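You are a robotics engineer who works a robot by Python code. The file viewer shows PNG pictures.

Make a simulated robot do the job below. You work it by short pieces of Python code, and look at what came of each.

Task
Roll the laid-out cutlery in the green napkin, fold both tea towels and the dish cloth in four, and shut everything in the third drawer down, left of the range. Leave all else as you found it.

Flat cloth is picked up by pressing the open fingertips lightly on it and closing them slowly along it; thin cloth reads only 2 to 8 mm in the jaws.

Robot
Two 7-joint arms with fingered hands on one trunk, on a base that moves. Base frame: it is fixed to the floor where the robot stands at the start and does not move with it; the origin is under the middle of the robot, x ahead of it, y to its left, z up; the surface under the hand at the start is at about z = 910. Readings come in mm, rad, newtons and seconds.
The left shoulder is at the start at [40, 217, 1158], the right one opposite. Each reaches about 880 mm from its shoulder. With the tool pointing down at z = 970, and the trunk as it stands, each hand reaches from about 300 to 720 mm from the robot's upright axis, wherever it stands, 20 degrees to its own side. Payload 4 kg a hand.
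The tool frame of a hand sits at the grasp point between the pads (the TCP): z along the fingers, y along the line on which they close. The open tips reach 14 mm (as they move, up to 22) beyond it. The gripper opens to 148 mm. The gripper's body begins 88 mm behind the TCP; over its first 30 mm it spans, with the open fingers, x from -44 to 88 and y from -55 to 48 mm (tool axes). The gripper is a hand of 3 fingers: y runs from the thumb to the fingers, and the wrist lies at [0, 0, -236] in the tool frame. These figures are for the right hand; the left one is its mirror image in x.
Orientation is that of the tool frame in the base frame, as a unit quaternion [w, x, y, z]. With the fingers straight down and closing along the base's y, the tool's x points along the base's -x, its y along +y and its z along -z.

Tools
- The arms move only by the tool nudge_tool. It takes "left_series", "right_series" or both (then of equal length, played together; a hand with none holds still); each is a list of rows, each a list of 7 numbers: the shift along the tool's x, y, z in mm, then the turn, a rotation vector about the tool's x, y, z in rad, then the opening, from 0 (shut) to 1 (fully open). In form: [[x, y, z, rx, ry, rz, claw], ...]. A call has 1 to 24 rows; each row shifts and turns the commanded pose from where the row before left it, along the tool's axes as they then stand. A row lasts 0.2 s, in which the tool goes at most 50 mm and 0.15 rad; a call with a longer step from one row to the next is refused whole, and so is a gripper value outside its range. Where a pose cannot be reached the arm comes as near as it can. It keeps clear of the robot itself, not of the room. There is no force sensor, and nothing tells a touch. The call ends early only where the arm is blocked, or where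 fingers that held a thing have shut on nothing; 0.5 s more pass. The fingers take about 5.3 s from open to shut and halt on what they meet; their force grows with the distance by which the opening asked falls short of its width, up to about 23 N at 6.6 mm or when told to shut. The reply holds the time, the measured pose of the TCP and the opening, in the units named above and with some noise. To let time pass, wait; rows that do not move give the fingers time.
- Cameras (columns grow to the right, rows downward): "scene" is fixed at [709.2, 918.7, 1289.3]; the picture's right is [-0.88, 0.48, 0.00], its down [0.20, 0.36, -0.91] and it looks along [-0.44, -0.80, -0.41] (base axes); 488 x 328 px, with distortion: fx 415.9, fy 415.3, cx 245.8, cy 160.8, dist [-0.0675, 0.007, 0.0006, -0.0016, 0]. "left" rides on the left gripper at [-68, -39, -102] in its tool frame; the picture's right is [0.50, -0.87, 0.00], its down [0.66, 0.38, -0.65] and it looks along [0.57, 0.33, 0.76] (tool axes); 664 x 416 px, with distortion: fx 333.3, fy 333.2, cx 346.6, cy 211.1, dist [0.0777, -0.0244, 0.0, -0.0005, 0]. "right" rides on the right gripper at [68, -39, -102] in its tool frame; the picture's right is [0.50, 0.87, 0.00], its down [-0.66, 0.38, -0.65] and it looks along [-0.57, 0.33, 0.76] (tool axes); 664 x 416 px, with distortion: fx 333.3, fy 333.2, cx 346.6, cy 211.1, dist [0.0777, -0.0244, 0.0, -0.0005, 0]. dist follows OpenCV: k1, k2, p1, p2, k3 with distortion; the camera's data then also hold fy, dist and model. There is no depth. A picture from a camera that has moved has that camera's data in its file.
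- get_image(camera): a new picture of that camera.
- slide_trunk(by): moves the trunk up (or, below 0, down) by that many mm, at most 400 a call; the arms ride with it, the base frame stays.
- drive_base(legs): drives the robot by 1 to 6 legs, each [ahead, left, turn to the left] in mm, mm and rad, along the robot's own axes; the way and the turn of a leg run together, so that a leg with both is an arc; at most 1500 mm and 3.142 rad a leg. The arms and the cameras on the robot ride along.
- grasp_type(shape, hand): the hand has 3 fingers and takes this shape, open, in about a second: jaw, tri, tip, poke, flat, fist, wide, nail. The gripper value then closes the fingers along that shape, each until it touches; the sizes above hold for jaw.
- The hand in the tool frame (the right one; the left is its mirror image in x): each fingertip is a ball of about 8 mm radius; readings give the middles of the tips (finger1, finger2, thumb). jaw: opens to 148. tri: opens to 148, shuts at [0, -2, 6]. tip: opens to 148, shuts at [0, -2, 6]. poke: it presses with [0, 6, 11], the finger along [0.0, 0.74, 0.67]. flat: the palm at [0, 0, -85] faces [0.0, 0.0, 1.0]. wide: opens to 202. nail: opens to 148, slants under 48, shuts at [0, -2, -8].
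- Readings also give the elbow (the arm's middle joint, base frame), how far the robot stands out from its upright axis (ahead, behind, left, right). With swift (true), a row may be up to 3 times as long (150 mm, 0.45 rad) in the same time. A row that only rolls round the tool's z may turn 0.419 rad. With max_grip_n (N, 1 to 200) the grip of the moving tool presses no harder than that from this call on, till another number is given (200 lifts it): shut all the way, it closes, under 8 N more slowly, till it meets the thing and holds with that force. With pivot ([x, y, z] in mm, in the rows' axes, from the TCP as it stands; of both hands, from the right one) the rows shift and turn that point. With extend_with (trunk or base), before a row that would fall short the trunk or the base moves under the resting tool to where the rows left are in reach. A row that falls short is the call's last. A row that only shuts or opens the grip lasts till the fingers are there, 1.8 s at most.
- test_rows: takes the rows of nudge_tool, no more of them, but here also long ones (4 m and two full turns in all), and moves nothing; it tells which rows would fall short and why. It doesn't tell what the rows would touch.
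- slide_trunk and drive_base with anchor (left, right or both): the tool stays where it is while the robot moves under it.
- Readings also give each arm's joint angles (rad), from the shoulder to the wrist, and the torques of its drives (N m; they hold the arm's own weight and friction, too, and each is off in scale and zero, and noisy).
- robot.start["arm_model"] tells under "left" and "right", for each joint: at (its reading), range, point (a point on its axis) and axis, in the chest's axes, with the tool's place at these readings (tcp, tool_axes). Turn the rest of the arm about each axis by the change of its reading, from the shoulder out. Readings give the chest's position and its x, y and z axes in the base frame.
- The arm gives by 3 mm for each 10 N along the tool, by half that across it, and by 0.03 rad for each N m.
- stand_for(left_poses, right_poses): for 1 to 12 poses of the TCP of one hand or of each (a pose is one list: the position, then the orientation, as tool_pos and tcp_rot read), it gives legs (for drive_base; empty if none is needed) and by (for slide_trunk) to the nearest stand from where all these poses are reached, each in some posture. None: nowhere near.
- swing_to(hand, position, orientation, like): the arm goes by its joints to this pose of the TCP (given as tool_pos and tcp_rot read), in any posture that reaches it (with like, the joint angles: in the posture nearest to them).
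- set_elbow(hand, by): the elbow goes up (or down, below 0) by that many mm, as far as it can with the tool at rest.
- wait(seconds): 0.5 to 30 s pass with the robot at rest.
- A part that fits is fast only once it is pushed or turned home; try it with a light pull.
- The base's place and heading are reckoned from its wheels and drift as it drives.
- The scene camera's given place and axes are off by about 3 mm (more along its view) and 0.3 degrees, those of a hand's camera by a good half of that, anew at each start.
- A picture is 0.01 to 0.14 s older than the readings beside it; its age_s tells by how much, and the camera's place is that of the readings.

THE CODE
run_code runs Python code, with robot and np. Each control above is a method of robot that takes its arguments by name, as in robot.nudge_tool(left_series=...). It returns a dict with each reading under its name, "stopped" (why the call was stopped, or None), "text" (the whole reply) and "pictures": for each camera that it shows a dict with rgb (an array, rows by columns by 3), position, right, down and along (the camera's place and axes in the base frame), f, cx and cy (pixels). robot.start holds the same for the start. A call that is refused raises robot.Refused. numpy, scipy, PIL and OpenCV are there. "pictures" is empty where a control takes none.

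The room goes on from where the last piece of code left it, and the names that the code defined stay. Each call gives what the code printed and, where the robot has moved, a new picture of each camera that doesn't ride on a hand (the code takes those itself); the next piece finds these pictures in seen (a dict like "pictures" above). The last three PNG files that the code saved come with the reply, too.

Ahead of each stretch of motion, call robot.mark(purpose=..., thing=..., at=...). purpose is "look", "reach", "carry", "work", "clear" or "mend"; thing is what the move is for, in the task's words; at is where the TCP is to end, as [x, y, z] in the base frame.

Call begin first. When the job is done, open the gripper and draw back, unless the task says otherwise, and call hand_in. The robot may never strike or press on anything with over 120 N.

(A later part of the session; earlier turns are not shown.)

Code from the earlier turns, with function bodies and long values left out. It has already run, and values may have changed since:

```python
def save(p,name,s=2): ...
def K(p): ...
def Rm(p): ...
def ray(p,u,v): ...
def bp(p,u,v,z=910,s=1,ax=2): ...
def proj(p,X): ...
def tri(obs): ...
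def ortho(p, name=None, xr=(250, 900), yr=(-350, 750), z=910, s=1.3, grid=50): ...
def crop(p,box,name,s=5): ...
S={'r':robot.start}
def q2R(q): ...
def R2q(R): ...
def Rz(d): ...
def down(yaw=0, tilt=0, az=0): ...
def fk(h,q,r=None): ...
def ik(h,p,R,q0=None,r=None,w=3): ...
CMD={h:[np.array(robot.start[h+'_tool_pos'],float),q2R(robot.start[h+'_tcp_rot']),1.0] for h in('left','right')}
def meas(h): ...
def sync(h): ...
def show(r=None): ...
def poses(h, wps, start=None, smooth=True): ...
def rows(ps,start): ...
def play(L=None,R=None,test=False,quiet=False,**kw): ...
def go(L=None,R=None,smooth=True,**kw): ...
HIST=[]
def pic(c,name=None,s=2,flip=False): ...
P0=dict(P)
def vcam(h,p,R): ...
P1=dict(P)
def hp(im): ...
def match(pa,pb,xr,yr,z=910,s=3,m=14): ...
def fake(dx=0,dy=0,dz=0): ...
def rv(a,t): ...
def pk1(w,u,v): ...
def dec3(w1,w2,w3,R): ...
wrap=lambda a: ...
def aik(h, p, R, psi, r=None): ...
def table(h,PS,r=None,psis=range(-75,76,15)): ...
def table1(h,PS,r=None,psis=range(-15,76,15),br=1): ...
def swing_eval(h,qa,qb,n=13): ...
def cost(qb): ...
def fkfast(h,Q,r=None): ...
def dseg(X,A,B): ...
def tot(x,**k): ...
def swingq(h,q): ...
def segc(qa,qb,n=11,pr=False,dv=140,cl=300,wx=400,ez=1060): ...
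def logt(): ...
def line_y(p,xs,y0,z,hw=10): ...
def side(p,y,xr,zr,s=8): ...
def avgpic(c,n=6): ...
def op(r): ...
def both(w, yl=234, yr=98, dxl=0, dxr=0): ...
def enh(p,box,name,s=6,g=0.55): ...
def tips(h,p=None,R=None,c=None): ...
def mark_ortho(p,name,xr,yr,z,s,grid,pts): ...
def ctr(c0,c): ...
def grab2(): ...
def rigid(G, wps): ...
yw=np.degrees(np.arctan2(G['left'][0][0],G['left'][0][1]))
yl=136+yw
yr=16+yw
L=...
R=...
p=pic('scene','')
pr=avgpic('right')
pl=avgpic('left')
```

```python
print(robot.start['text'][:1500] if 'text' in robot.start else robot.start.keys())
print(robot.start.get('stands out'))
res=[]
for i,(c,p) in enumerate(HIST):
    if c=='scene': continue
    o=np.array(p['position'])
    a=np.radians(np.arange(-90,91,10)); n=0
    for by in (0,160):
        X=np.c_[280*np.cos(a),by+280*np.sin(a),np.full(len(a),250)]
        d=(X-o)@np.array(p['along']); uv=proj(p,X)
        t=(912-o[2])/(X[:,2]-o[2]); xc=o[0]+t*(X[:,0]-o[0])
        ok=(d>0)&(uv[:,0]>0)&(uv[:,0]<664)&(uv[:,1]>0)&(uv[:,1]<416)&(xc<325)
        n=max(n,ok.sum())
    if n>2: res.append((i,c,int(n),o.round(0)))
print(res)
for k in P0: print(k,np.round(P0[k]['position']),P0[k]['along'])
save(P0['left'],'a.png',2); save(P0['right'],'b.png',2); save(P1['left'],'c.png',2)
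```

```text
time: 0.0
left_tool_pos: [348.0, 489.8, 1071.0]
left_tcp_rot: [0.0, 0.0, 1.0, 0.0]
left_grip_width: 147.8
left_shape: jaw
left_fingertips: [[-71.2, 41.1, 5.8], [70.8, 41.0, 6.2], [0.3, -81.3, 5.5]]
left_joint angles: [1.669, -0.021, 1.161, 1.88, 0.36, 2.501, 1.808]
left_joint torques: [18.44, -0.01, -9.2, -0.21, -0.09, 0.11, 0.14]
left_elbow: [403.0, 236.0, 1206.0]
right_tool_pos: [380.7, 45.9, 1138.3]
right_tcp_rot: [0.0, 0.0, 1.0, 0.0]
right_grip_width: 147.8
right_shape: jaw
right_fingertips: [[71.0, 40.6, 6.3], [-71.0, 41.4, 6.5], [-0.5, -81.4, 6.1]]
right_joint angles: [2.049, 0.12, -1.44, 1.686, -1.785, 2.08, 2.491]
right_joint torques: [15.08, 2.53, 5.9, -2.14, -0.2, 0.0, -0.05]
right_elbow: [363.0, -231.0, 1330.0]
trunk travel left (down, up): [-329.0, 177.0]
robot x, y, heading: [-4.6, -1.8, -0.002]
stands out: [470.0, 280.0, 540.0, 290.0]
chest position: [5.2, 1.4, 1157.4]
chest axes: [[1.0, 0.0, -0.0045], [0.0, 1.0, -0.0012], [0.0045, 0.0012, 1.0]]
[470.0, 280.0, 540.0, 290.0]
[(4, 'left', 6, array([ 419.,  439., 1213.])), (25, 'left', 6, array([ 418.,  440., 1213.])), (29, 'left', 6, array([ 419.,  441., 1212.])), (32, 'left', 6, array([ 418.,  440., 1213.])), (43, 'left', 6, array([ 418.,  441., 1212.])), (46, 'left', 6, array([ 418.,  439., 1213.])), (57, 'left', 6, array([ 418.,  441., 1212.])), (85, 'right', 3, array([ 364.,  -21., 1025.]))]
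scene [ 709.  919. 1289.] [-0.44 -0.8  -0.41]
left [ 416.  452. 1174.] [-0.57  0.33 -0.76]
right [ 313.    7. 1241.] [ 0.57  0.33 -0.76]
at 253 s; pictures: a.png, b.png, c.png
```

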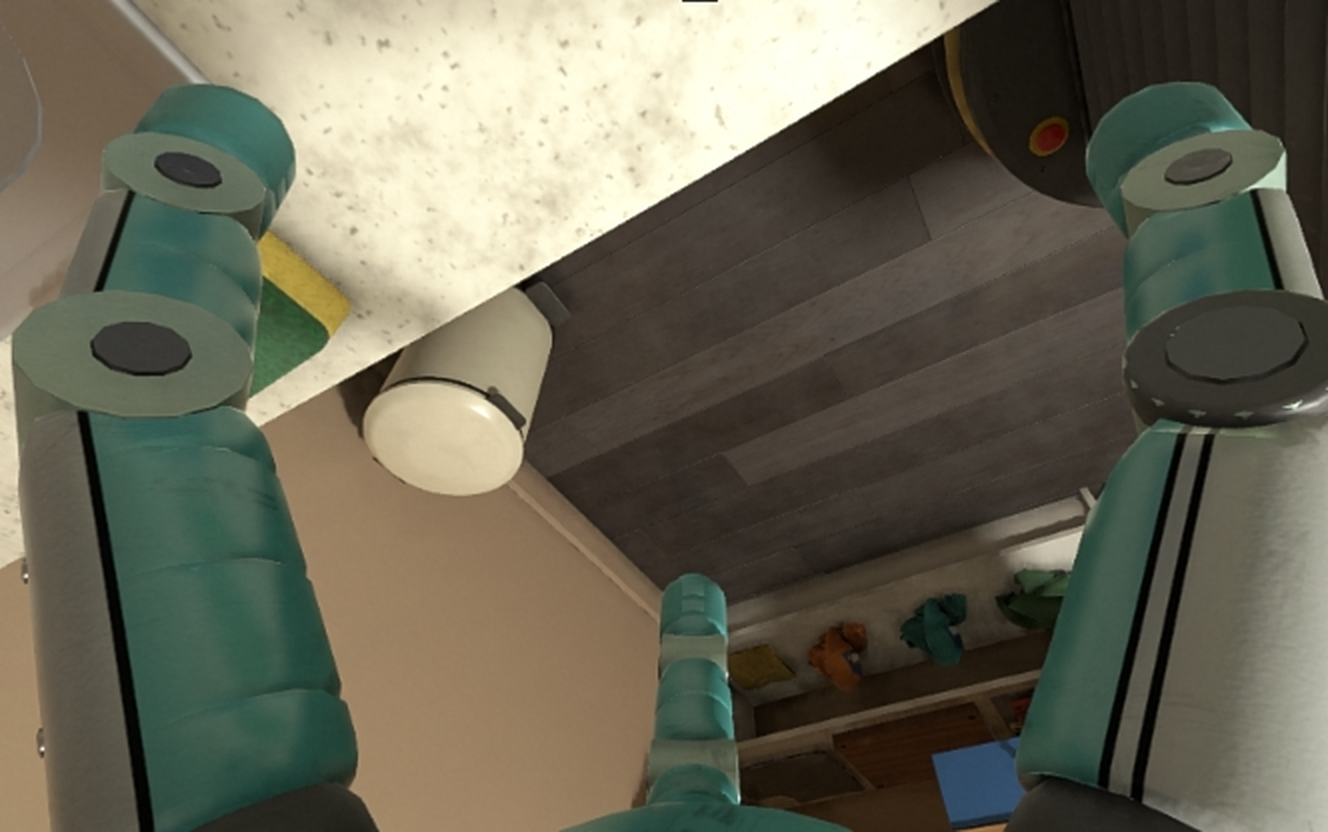

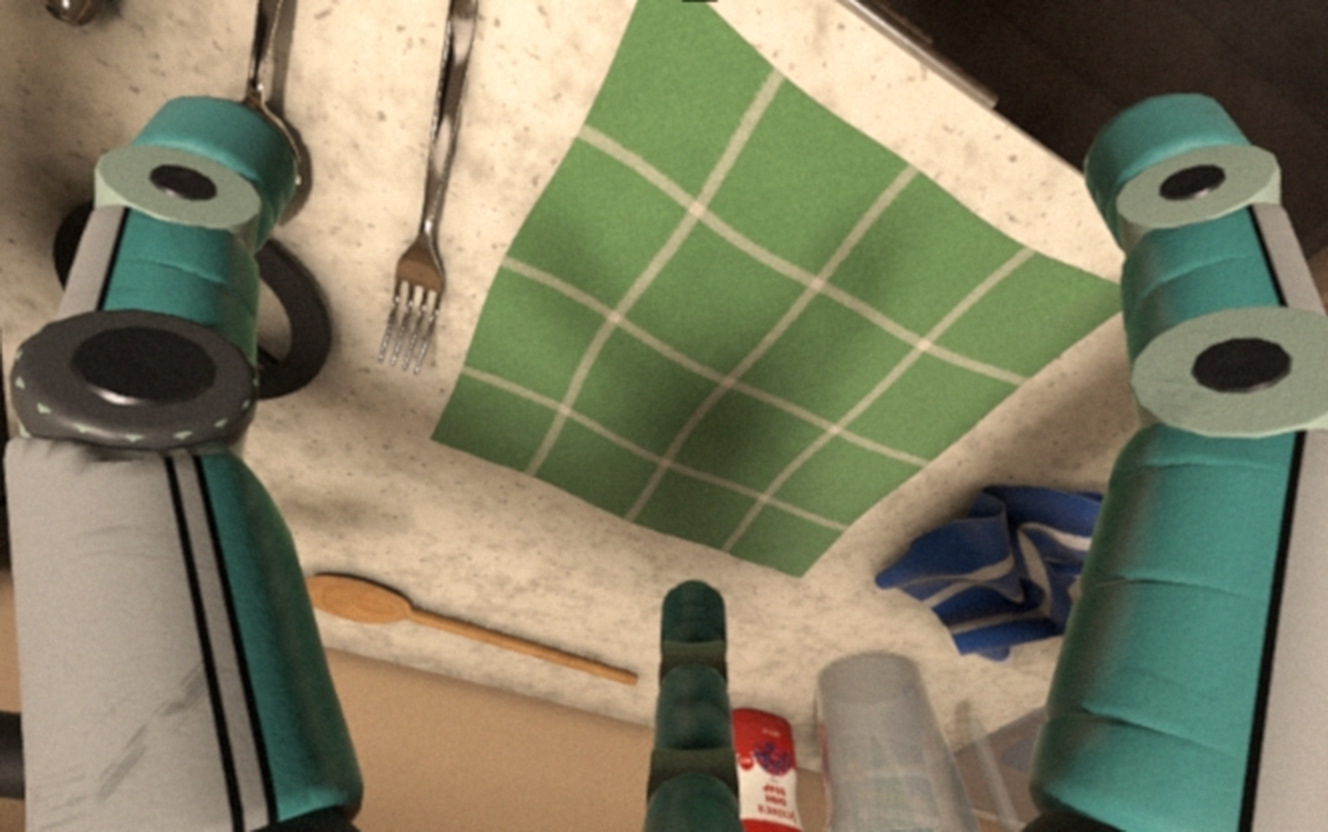

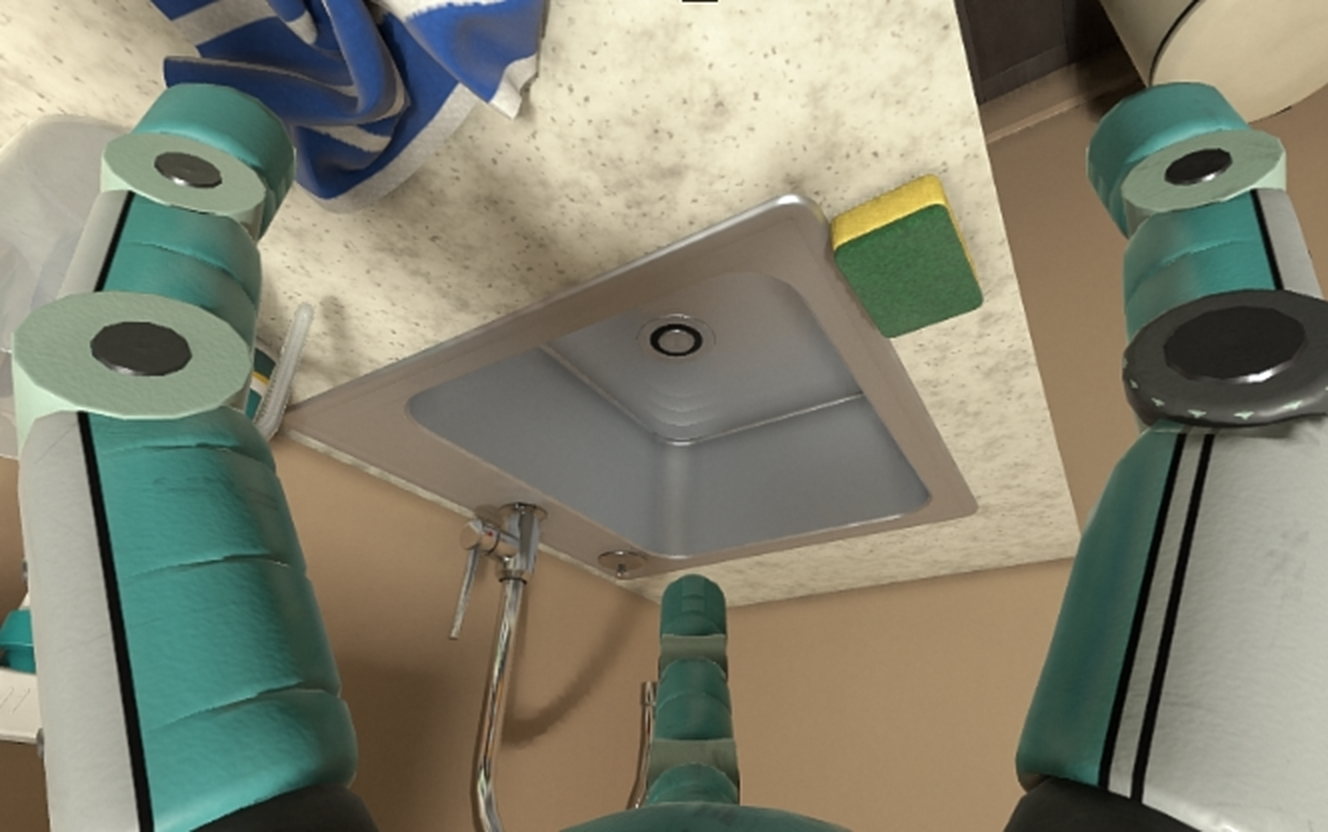

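```python
robot.mark(purpose='reach',thing='napkin roll',at=[750,165,928])
L=[([660,290,1050],down(148,10,0),None,3),([430,400,1100],down(140,0,0),.5,7)]
R=[([705,90,1015],down(45,19,0),None,3),([690,150,1015],down(90,17,0),.6,7)]
go(L=L,R=R,test=True)
go(L=L,R=R)
pl=pic('left'); pr=pic('right')
# check reach after the planned base move
import math
def rel(b,p):
    c,s=math.cos(b[2]),math.sin(b[2]); d=np.array(p[:2])-b[:2]; return np.array([c*d[0]+s*d[1],-s*d[0]+c*d[1]])
for hd in (20,24,28):
    b=np.array([5,390,np.radians(hd)]); q=rel(b,[752,165]); print(hd,q.round(0),np.hypot(q[0]-45,q[1]+217).round(0))
```

```text
left rows 10 max step 43.6 0.047
right rows 10 max step 11.1 0.112
every row is in reach
left fingertips at the last pose, as now bent (base frame): [[387.0, 408.0, 1093.0], [447.0, 358.0, 1093.0], [460.0, 434.0, 1093.0]]
right fingertips at the last pose, as now bent (base frame): [[670.0, 109.0, 1002.0], [671.0, 187.0, 1003.0], [735.0, 148.0, 1022.0]]
L [ 430.8  400.2 1099.4] err [ 0.8  0.2 -0.6] [0.2 0.2 0. ] w 73.7 q [ 2.32  0.79 -2.02  1.91 -1.64  1.85  1.28] elb [250.0, 616.0, 1336.0]
R [ 690.2  148.7 1015.4] err [ 0.2 -1.3  0.4] [ 0.4  0.1 -0.2] w 87.8 q [ 1.81 -0.   -1.82  0.8  -1.91  1.61  0.32] elb [396.0, -26.0, 1237.0]
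t 256.0 stopped None base [-1.5, 161.1, -0.003] chest [5.1, 160.9, 1156.5]
20 [ 625. -467.] 632.0
24 [ 591. -509.] 619.0
28 [ 554. -549.] 608.0
at 256 s; pictures: scene, left.png, right.png
```

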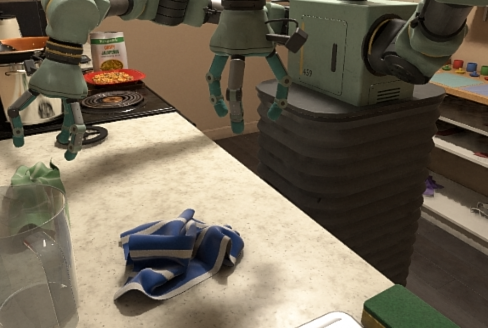

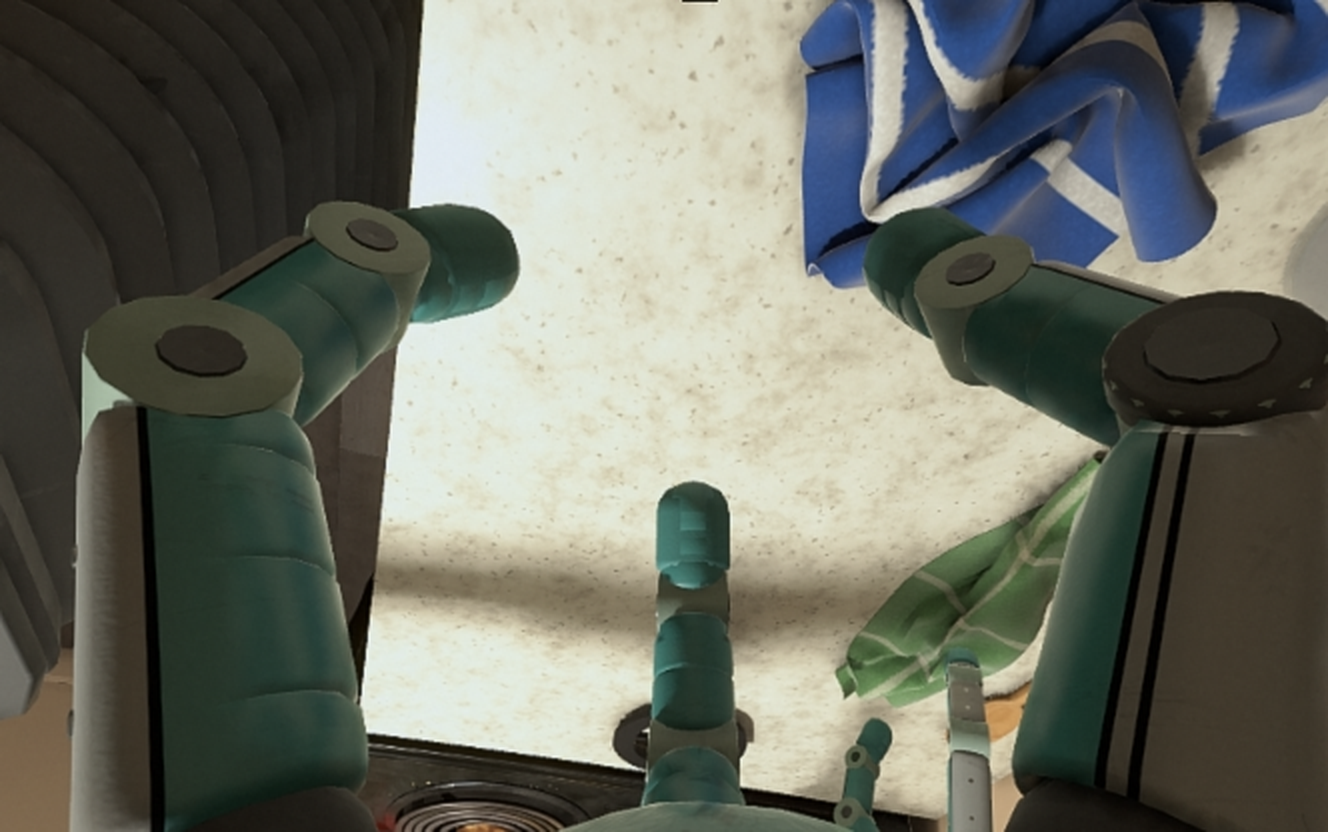

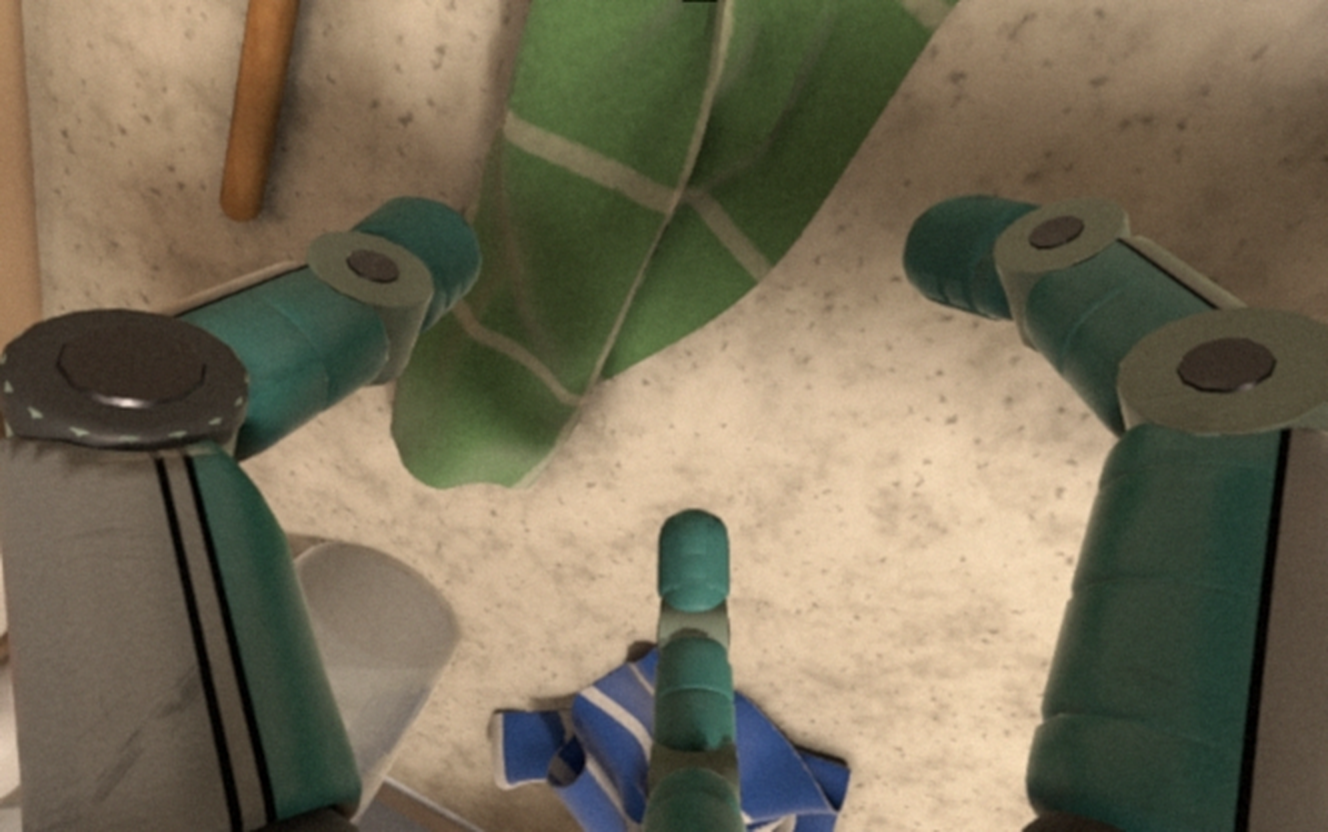

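```python
def leg_to(x,y,hd_deg):
    b=np.array(S['r']['robot x, y, heading'],float); th=np.radians(hd_deg)-b[2]
    d=rel(b,[x,y])
    A=np.eye(2) if abs(th)<1e-6 else np.array([[np.sin(th),-(1-np.cos(th))],[1-np.cos(th),np.sin(th)]])/th
    v=np.linalg.solve(A,d); return [float(v[0]),float(v[1]),float(th)]
def drive(legs,**kw):
    r=robot.drive_base(legs=legs,**kw); S['r']=r
    if r['stopped']: print('STOP',r['stopped'])
    sync('left'); sync('right'); show(); return r
lg=leg_to(2,390,24); print(lg)
drive([lg],anchor='right')
pr=pic('right'); pl=pic('left')
ortho(pr,'a.png',xr=(640,860),yr=(-20,340),z=925,s=3,grid=20)
```

```text
[51.05748629861349, 224.91077745580222, 0.4218790204786391]
L [ 291.8  781.8 1099.9] err [0. 0. 0.] [0. 0. 0.] w 73.7 q [ 2.32  0.79 -2.02  1.91 -1.64  1.85  1.27] elb [37.0, 903.0, 1336.0]
R [ 692.4  151.9 1014.9] err [0. 0. 0.] [0. 0. 0.] w 87.8 q [ 2.1   1.17 -2.04  1.57 -2.08  1.66  0.3 ] elb [404.0, -28.0, 1230.0]
t 261.3 stopped None base [1.2, 385.5, 0.434] chest [6.4, 384.0, 1156.2]
at 261 s; pictures: scene, right.png, left.png, a.png
```

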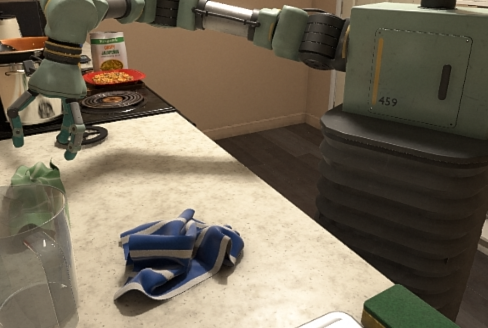

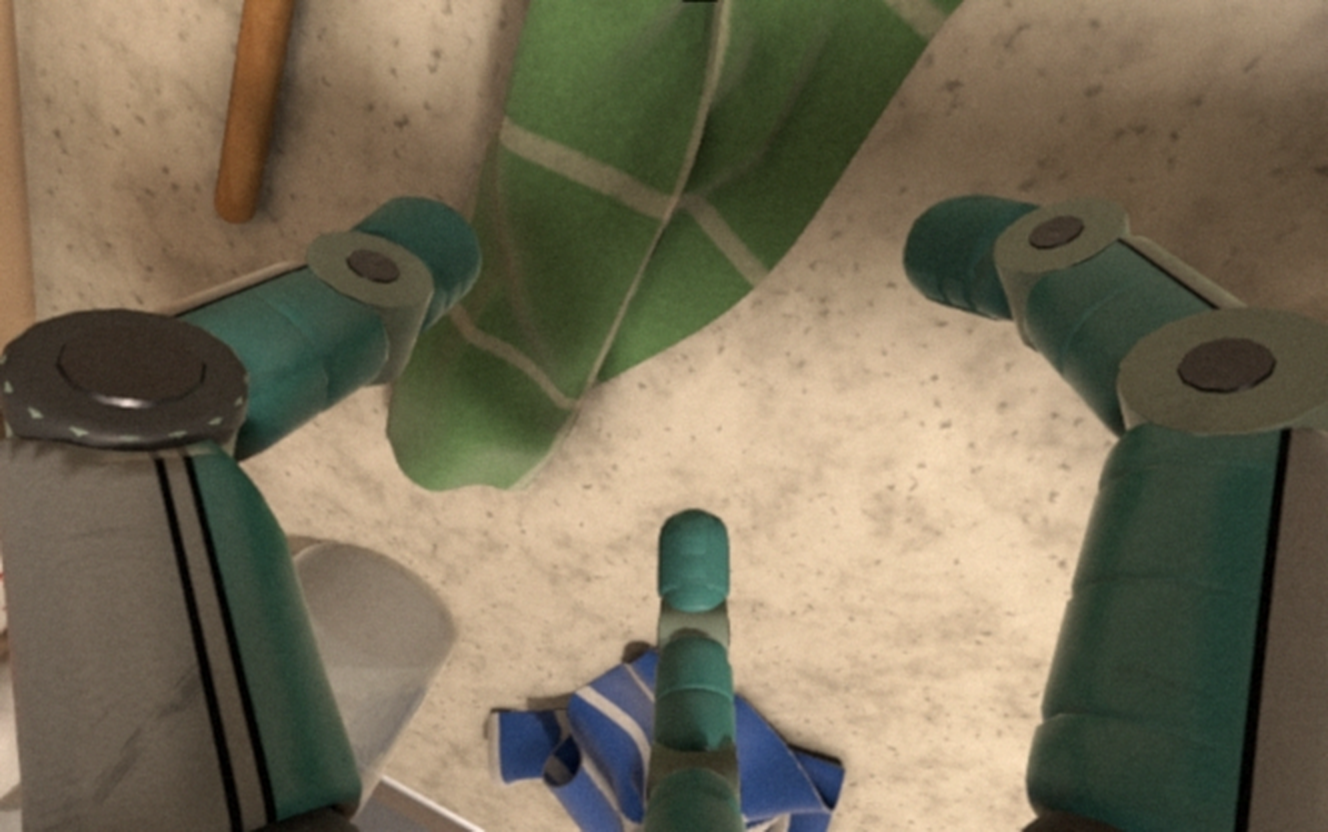

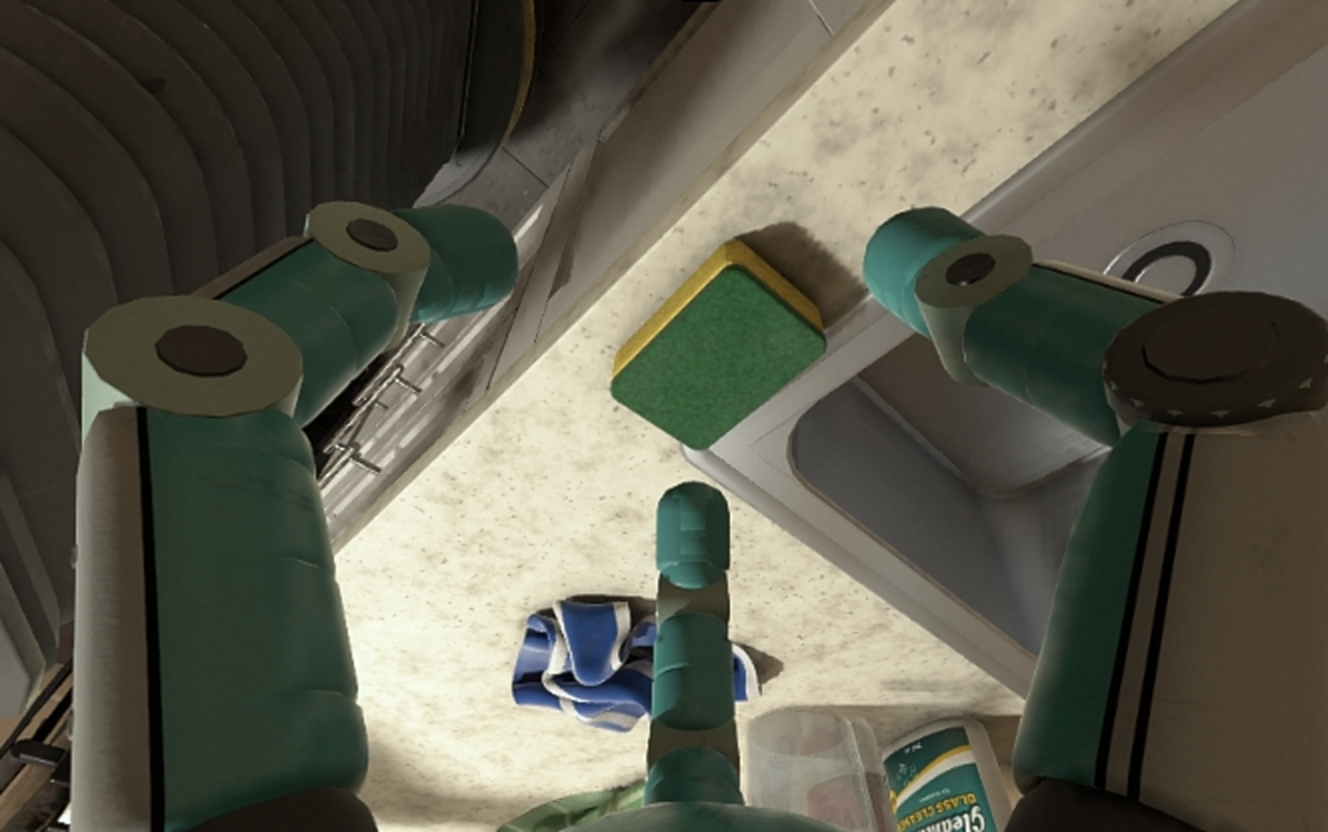

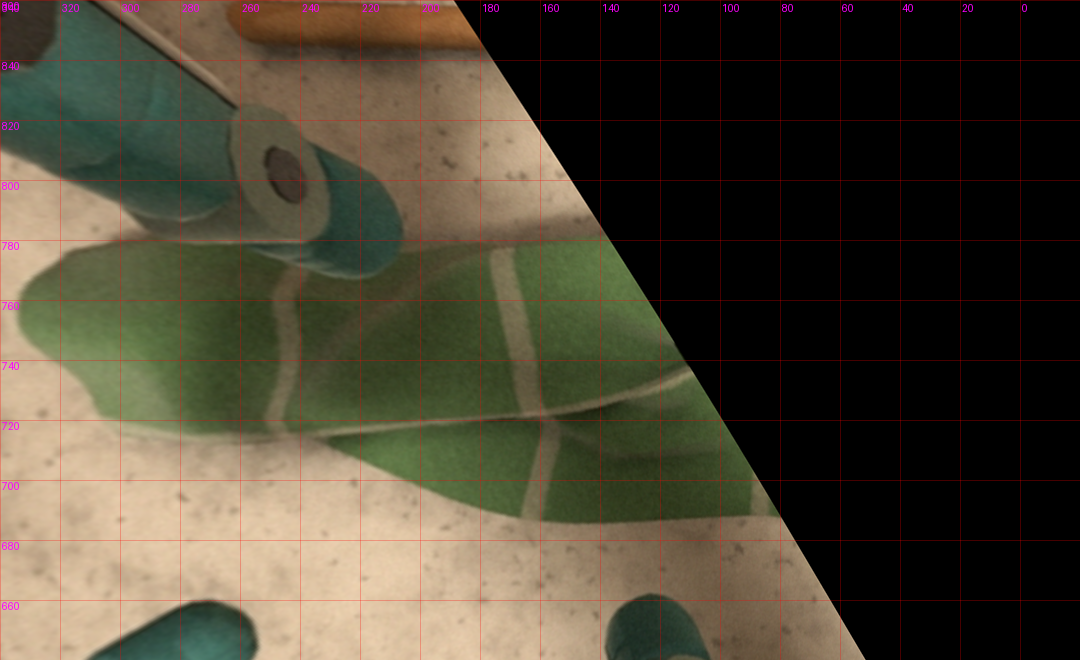

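```python
R=[([745,163,985],down(45,6,0),.62,6),([763,165,958],down(30,1,0),.62,2),([763,165,928],None,None,3)]
r=go(R=R,test=True)
if 'every row' in r['text']:
    go(R=R,quiet=True)
    cl=list(np.arange(.585,.17,-.0375))
    go(R=[([763-74*(.62-max(c,.22))*.8,165,928],None,c,1) for c in cl]+[(None,None,0,1)],max_grip_n=8)
    print(S['r']['right_fingertips'])
    robot.mark(purpose='carry',thing='napkin roll',at=[500,600,945])
    go(R=[([737,165,950],None,None,3)])
    print(S['r']['right_fingertips'])
    p=pic('scene',''); pr=pic('right');  enh(p,(0,80,200,240),'c.png',6,0.8)
```

```text
right rows 11 max step 16.9 0.138
every row is in reach
right fingertips at the last pose, as now bent (base frame): [[712.0, 167.0, 921.0], [790.0, 212.0, 922.0], [790.0, 122.0, 922.0]]
L [ 291.6  782.3 1099.7] err [-0.2  0.5 -0.2] [-0.1 -0.1 -0.1] w 73.7 q [ 2.32  0.79 -2.02  1.91 -1.64  1.85  1.27] elb [36.0, 903.0, 1336.0]
R [739.8 166.8 928.4] err [0.48 1.8  0.4 ] [-0.1 -0.1 -0.1] w 29.8 q [ 1.75  0.89 -1.93  0.94 -1.89  1.73  0.97] elb [469.0, 70.0, 1191.0]
t 268.4 stopped None base [1.2, 385.5, 0.434] chest [6.6, 384.7, 1156.2]
[[16.1, 10.7, 5.2], [-15.5, 6.0, 3.7], [0.0, -22.1, 4.7]]
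L [ 291.9  782.1 1099.8] err [ 0.1  0.3 -0.1] [-0.1 -0.1 -0.1] w 73.7 q [ 2.32  0.79 -2.02  1.91 -1.64  1.85  1.28] elb [36.0, 903.0, 1336.0]
R [737.4 166.9 949.3] err [ 0.4  1.9 -0.7] [-0.  -0.2 -0.1] w 21.1 q [ 1.8   0.89 -1.94  0.96 -1.91  1.78  0.96] elb [467.0, 67.0, 1202.0]
t 269.8 stopped None base [1.2, 385.5, 0.434] chest [7.0, 384.6, 1156.2]
[[12.4, 6.8, 4.0], [-12.5, 5.7, 4.0], [-0.6, -16.8, 4.0]]
at 271 s; pictures: scene, right.png, c.png
```

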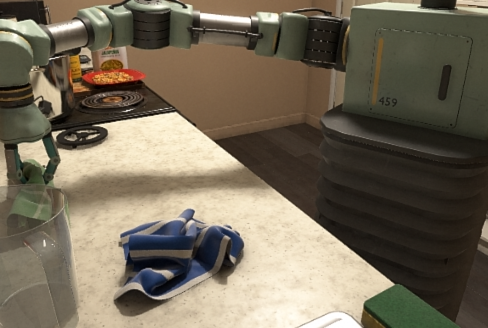

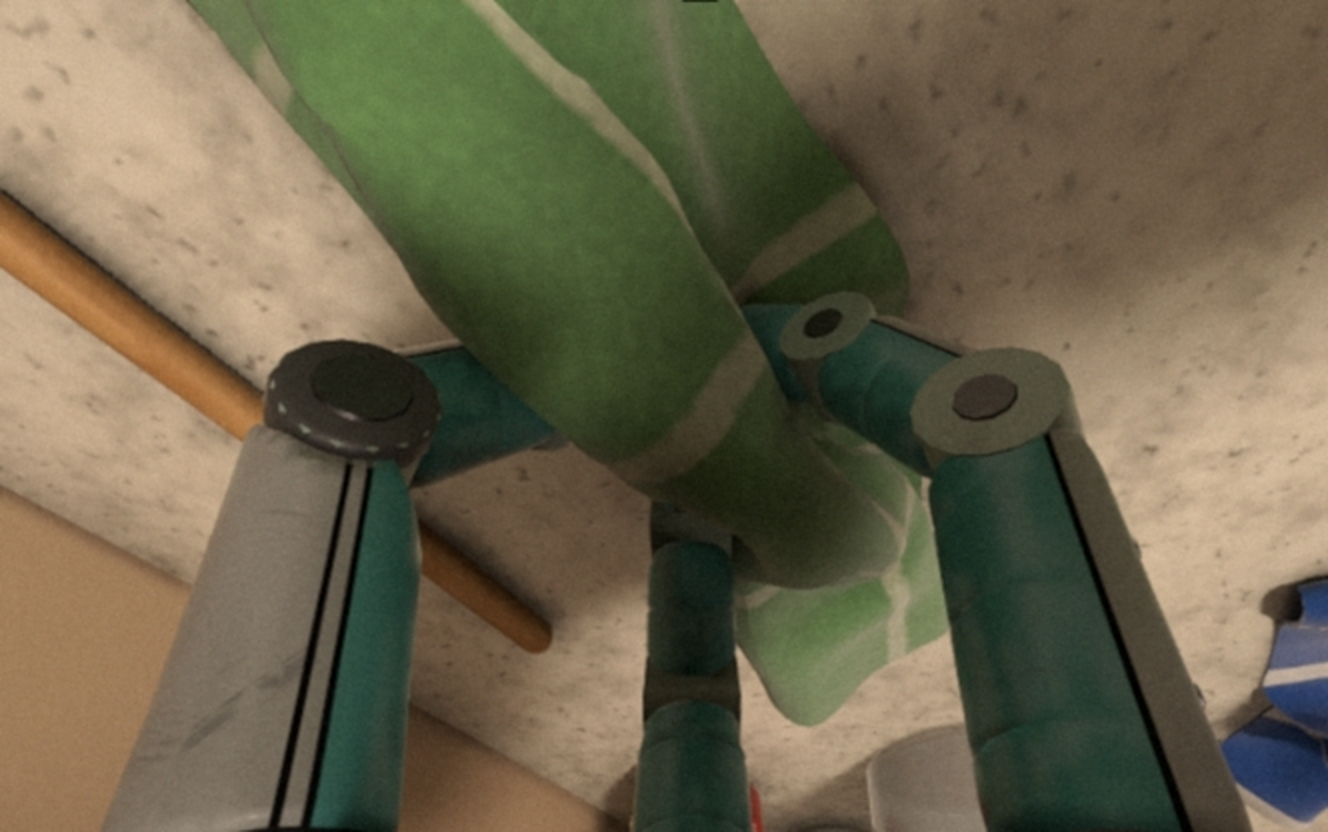

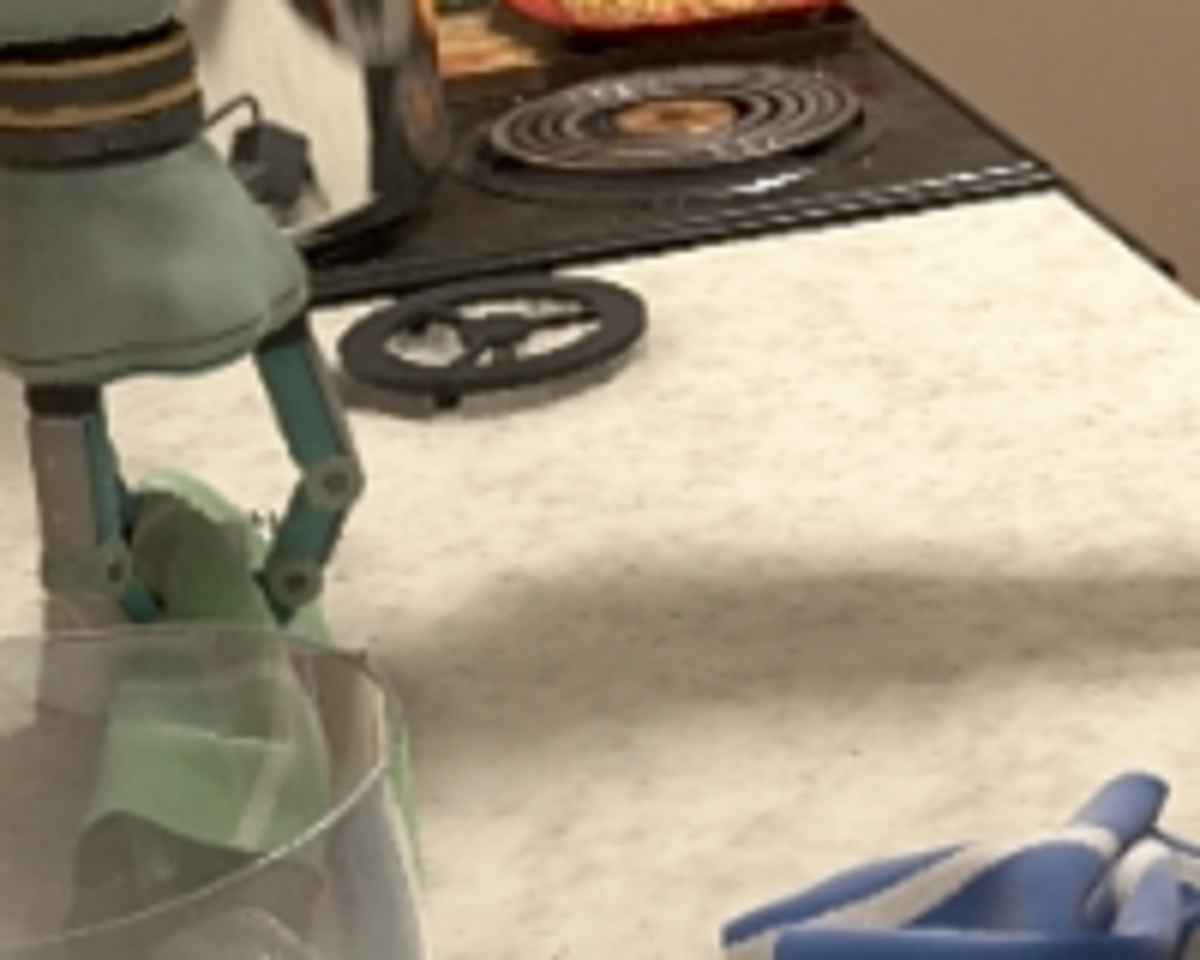

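```python
go(R=[([720,168,975],None,None,2),([640,180,990],down(40),None,4)])
print(S['r']['right_fingertips'])
p=pic('scene',''); pr=pic('right');  enh(p,(0,80,200,240),'c.png',6,0.8)
```

```text
L [ 292.3  782.3 1099.6] err [ 0.5  0.5 -0.3] [-0.1  0.   0. ] w 73.7 q [ 2.32  0.79 -2.02  1.9  -1.64  1.85  1.27] elb [37.0, 903.0, 1336.0]
R [640.3 182.2 989.6] err [ 0.3  2.2 -0.4] [-0.1  0.1 -0.2] w 10.1 q [ 1.99  1.09 -1.96  1.52 -2.    1.9   1.09] elb [425.0, -2.0, 1225.0]
t 276.2 stopped None base [1.2, 385.5, 0.434] chest [6.9, 384.5, 1156.2]
[[7.6, 5.3, 5.0], [-7.9, 4.2, 5.0], [0.1, -12.8, 4.6]]
at 277 s; pictures: scene, right.png, c.png
```

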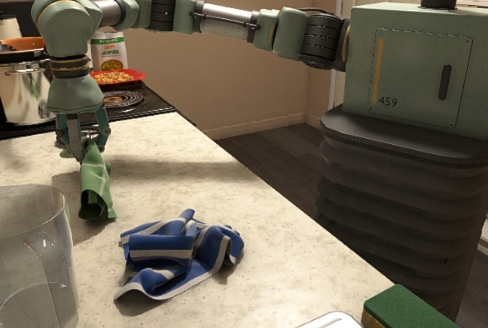

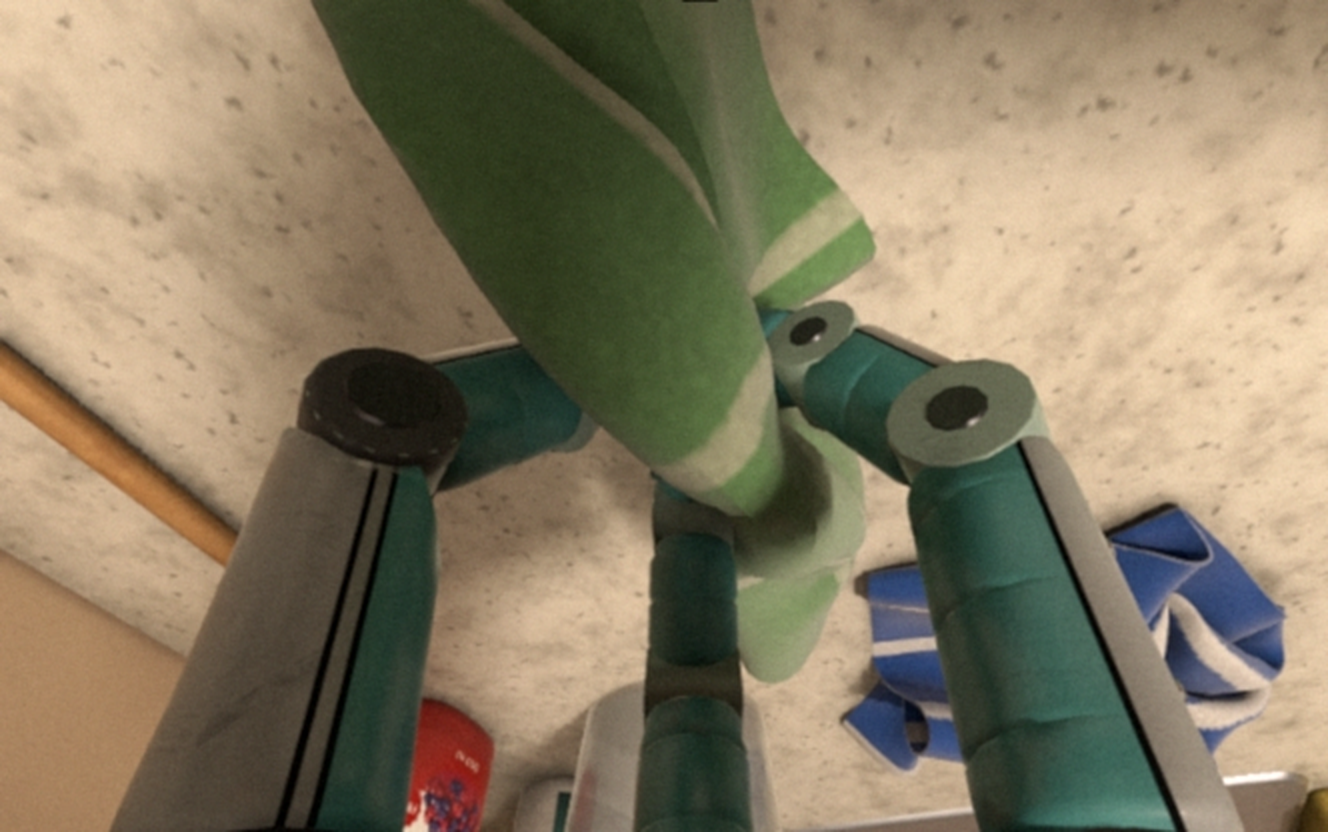

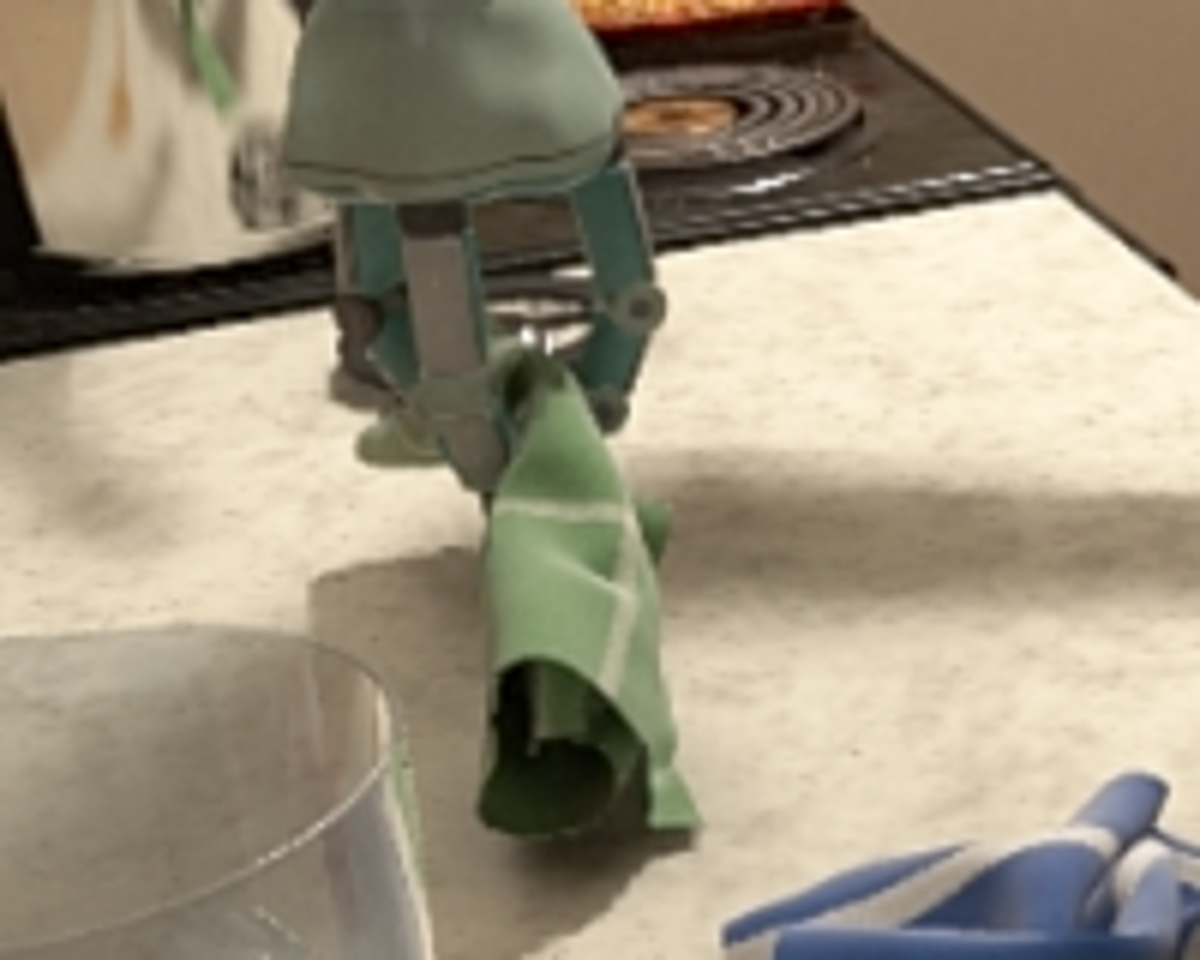

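```python
p=avgpic('scene',8); enh(p,(50,110,130,230),'a.png',9,0.7)
pl=avgpic('left',4); enh(pl,(200,330,400,416),'b.png',6,0.7)
pr=pic('right','')
print(S['r']['time'], robot.get_image(camera='scene').keys())
```

```text
276.2 dict_keys(['stopped', 'text', 'taken', 'pictures'])
at 279 s; pictures: a.png, b.png
```

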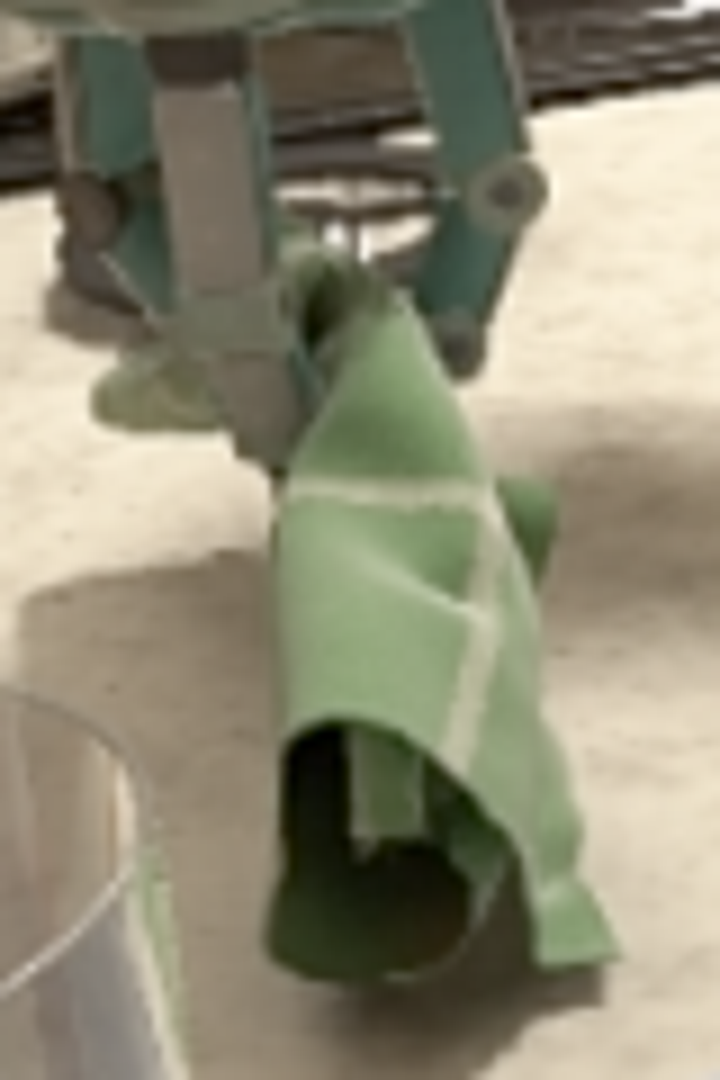

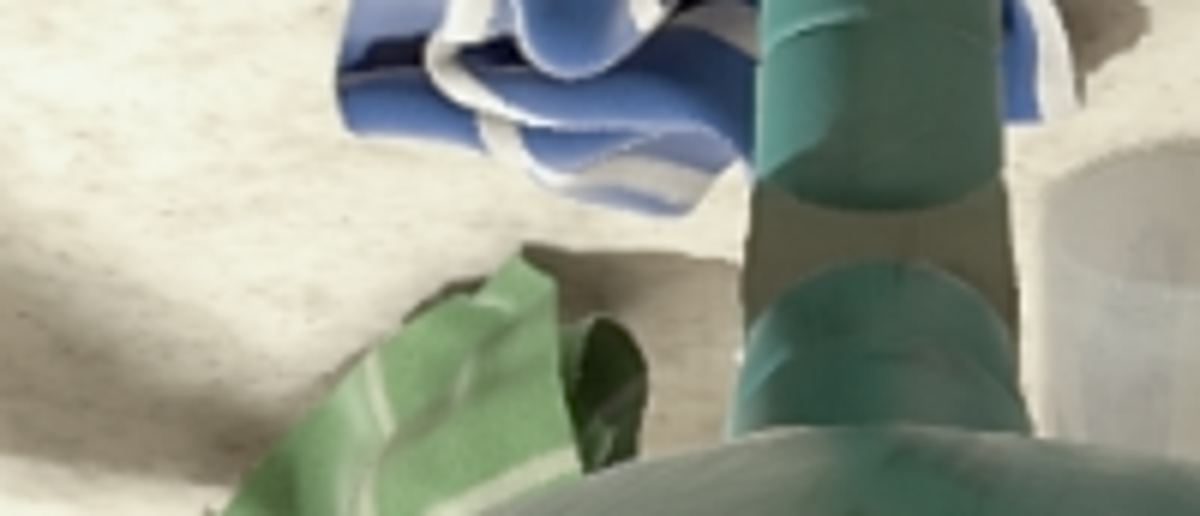

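```python
print(tri([(p,91.1,219.4,1),(pl,300,382.5,1)]))
print(tri([(p,109.4,217.2,1),(pl,292.5,377,1)]),tri([(p,118.9,216.7,1),(pl,287.5,371.7,1)]))
for y in (80,100,120): print(y,bp(p,87.2,135.5,y,1,ax=1).round(0),bp(p,90.2,135.5,y,1,ax=1).round(0),bp(p,62,154,y-40,1,ax=1).round(0))
print(proj(p,np.array([[640,182,985.]])))
enh(pr,(140,0,480,260),'a.png',4,0.7)
```

```text
(array([652.93, 295.75, 922.34]), [1.4, 1.4])
(array([625.35, 306.92, 924.25]), [1.7, 1.7]) (array([610.55, 309.03, 920.9 ]), [2.6, 2.6])
80 [612.  80. 991.] [606.  80. 990.] [664.  40. 946.]
100 [614. 100. 998.] [609. 100. 997.] [665.  60. 953.]
120 [ 617.  120. 1005.] [ 611.  120. 1004.] [666.  80. 961.]
[[ 81.6  158.85]]
at 279 s; pictures: a.png
```

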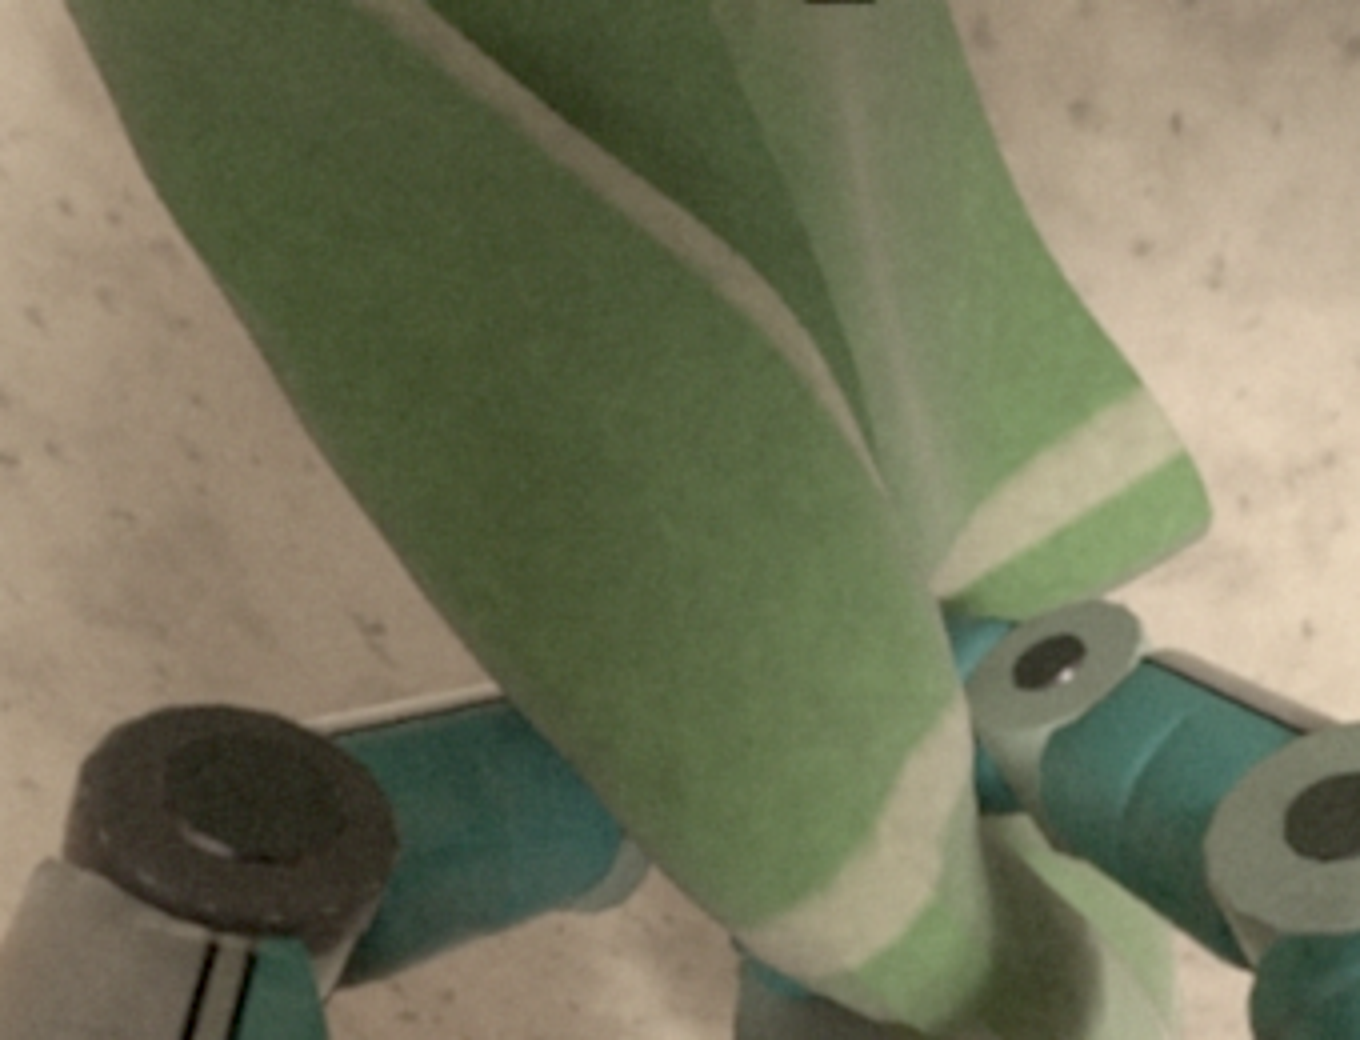

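```python
R=[([605,250,1050],down(55),None,4),([540,470,1070],down(92,15,70),None,7),([508,640,1045],down(120,42,90),None,6),([505,655,1010],down(120,48,90),None,2)]
r=go(R=R,test=True)
CM=CMD['right']; ps=poses('right',[([505,655,1010],down(120,48,90),None,5),([505,590,942],down(120,42,90),None,5),([505,585,934],down(120,10,90),None,5)]); play(None,ps,test=True)
if 'every row' in r['text']:
    go(R=R)
    p=pic('scene'); pr=pic('right'); pl=pic('left')
```

```text
right rows 19 max step 36.0 0.111
every row is in reach
right fingertips at the last pose, as now bent (base frame): [[506.0, 655.0, 997.0], [500.0, 665.0, 1009.0], [515.0, 664.0, 1009.0]]
right rows 15 max step 150.5 0.318
every row is in reach
right fingertips at the last pose, as now bent (base frame): [[506.0, 579.0, 925.0], [500.0, 593.0, 929.0], [515.0, 593.0, 928.0]]
L [ 291.3  783.5 1099.4] err [-0.5  1.7 -0.5] [-0.1 -0.1  0. ] w 73.7 q [ 2.32  0.79 -2.02  1.91 -1.64  1.85  1.28] elb [36.0, 904.0, 1336.0]
R [ 506.1  657.  1008.2] err [ 1.1  2.  -1.8] [-0.2  0.3  0.1] w 6.0 q [ 1.51  0.53 -1.45  1.75 -1.94  0.98  0.9 ] elb [496.0, 201.0, 1143.0]
t 284.4 stopped None base [1.2, 385.5, 0.434] chest [6.5, 386.1, 1156.9]
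at 285 s; pictures: scene, scene.png, right.png, left.png
```

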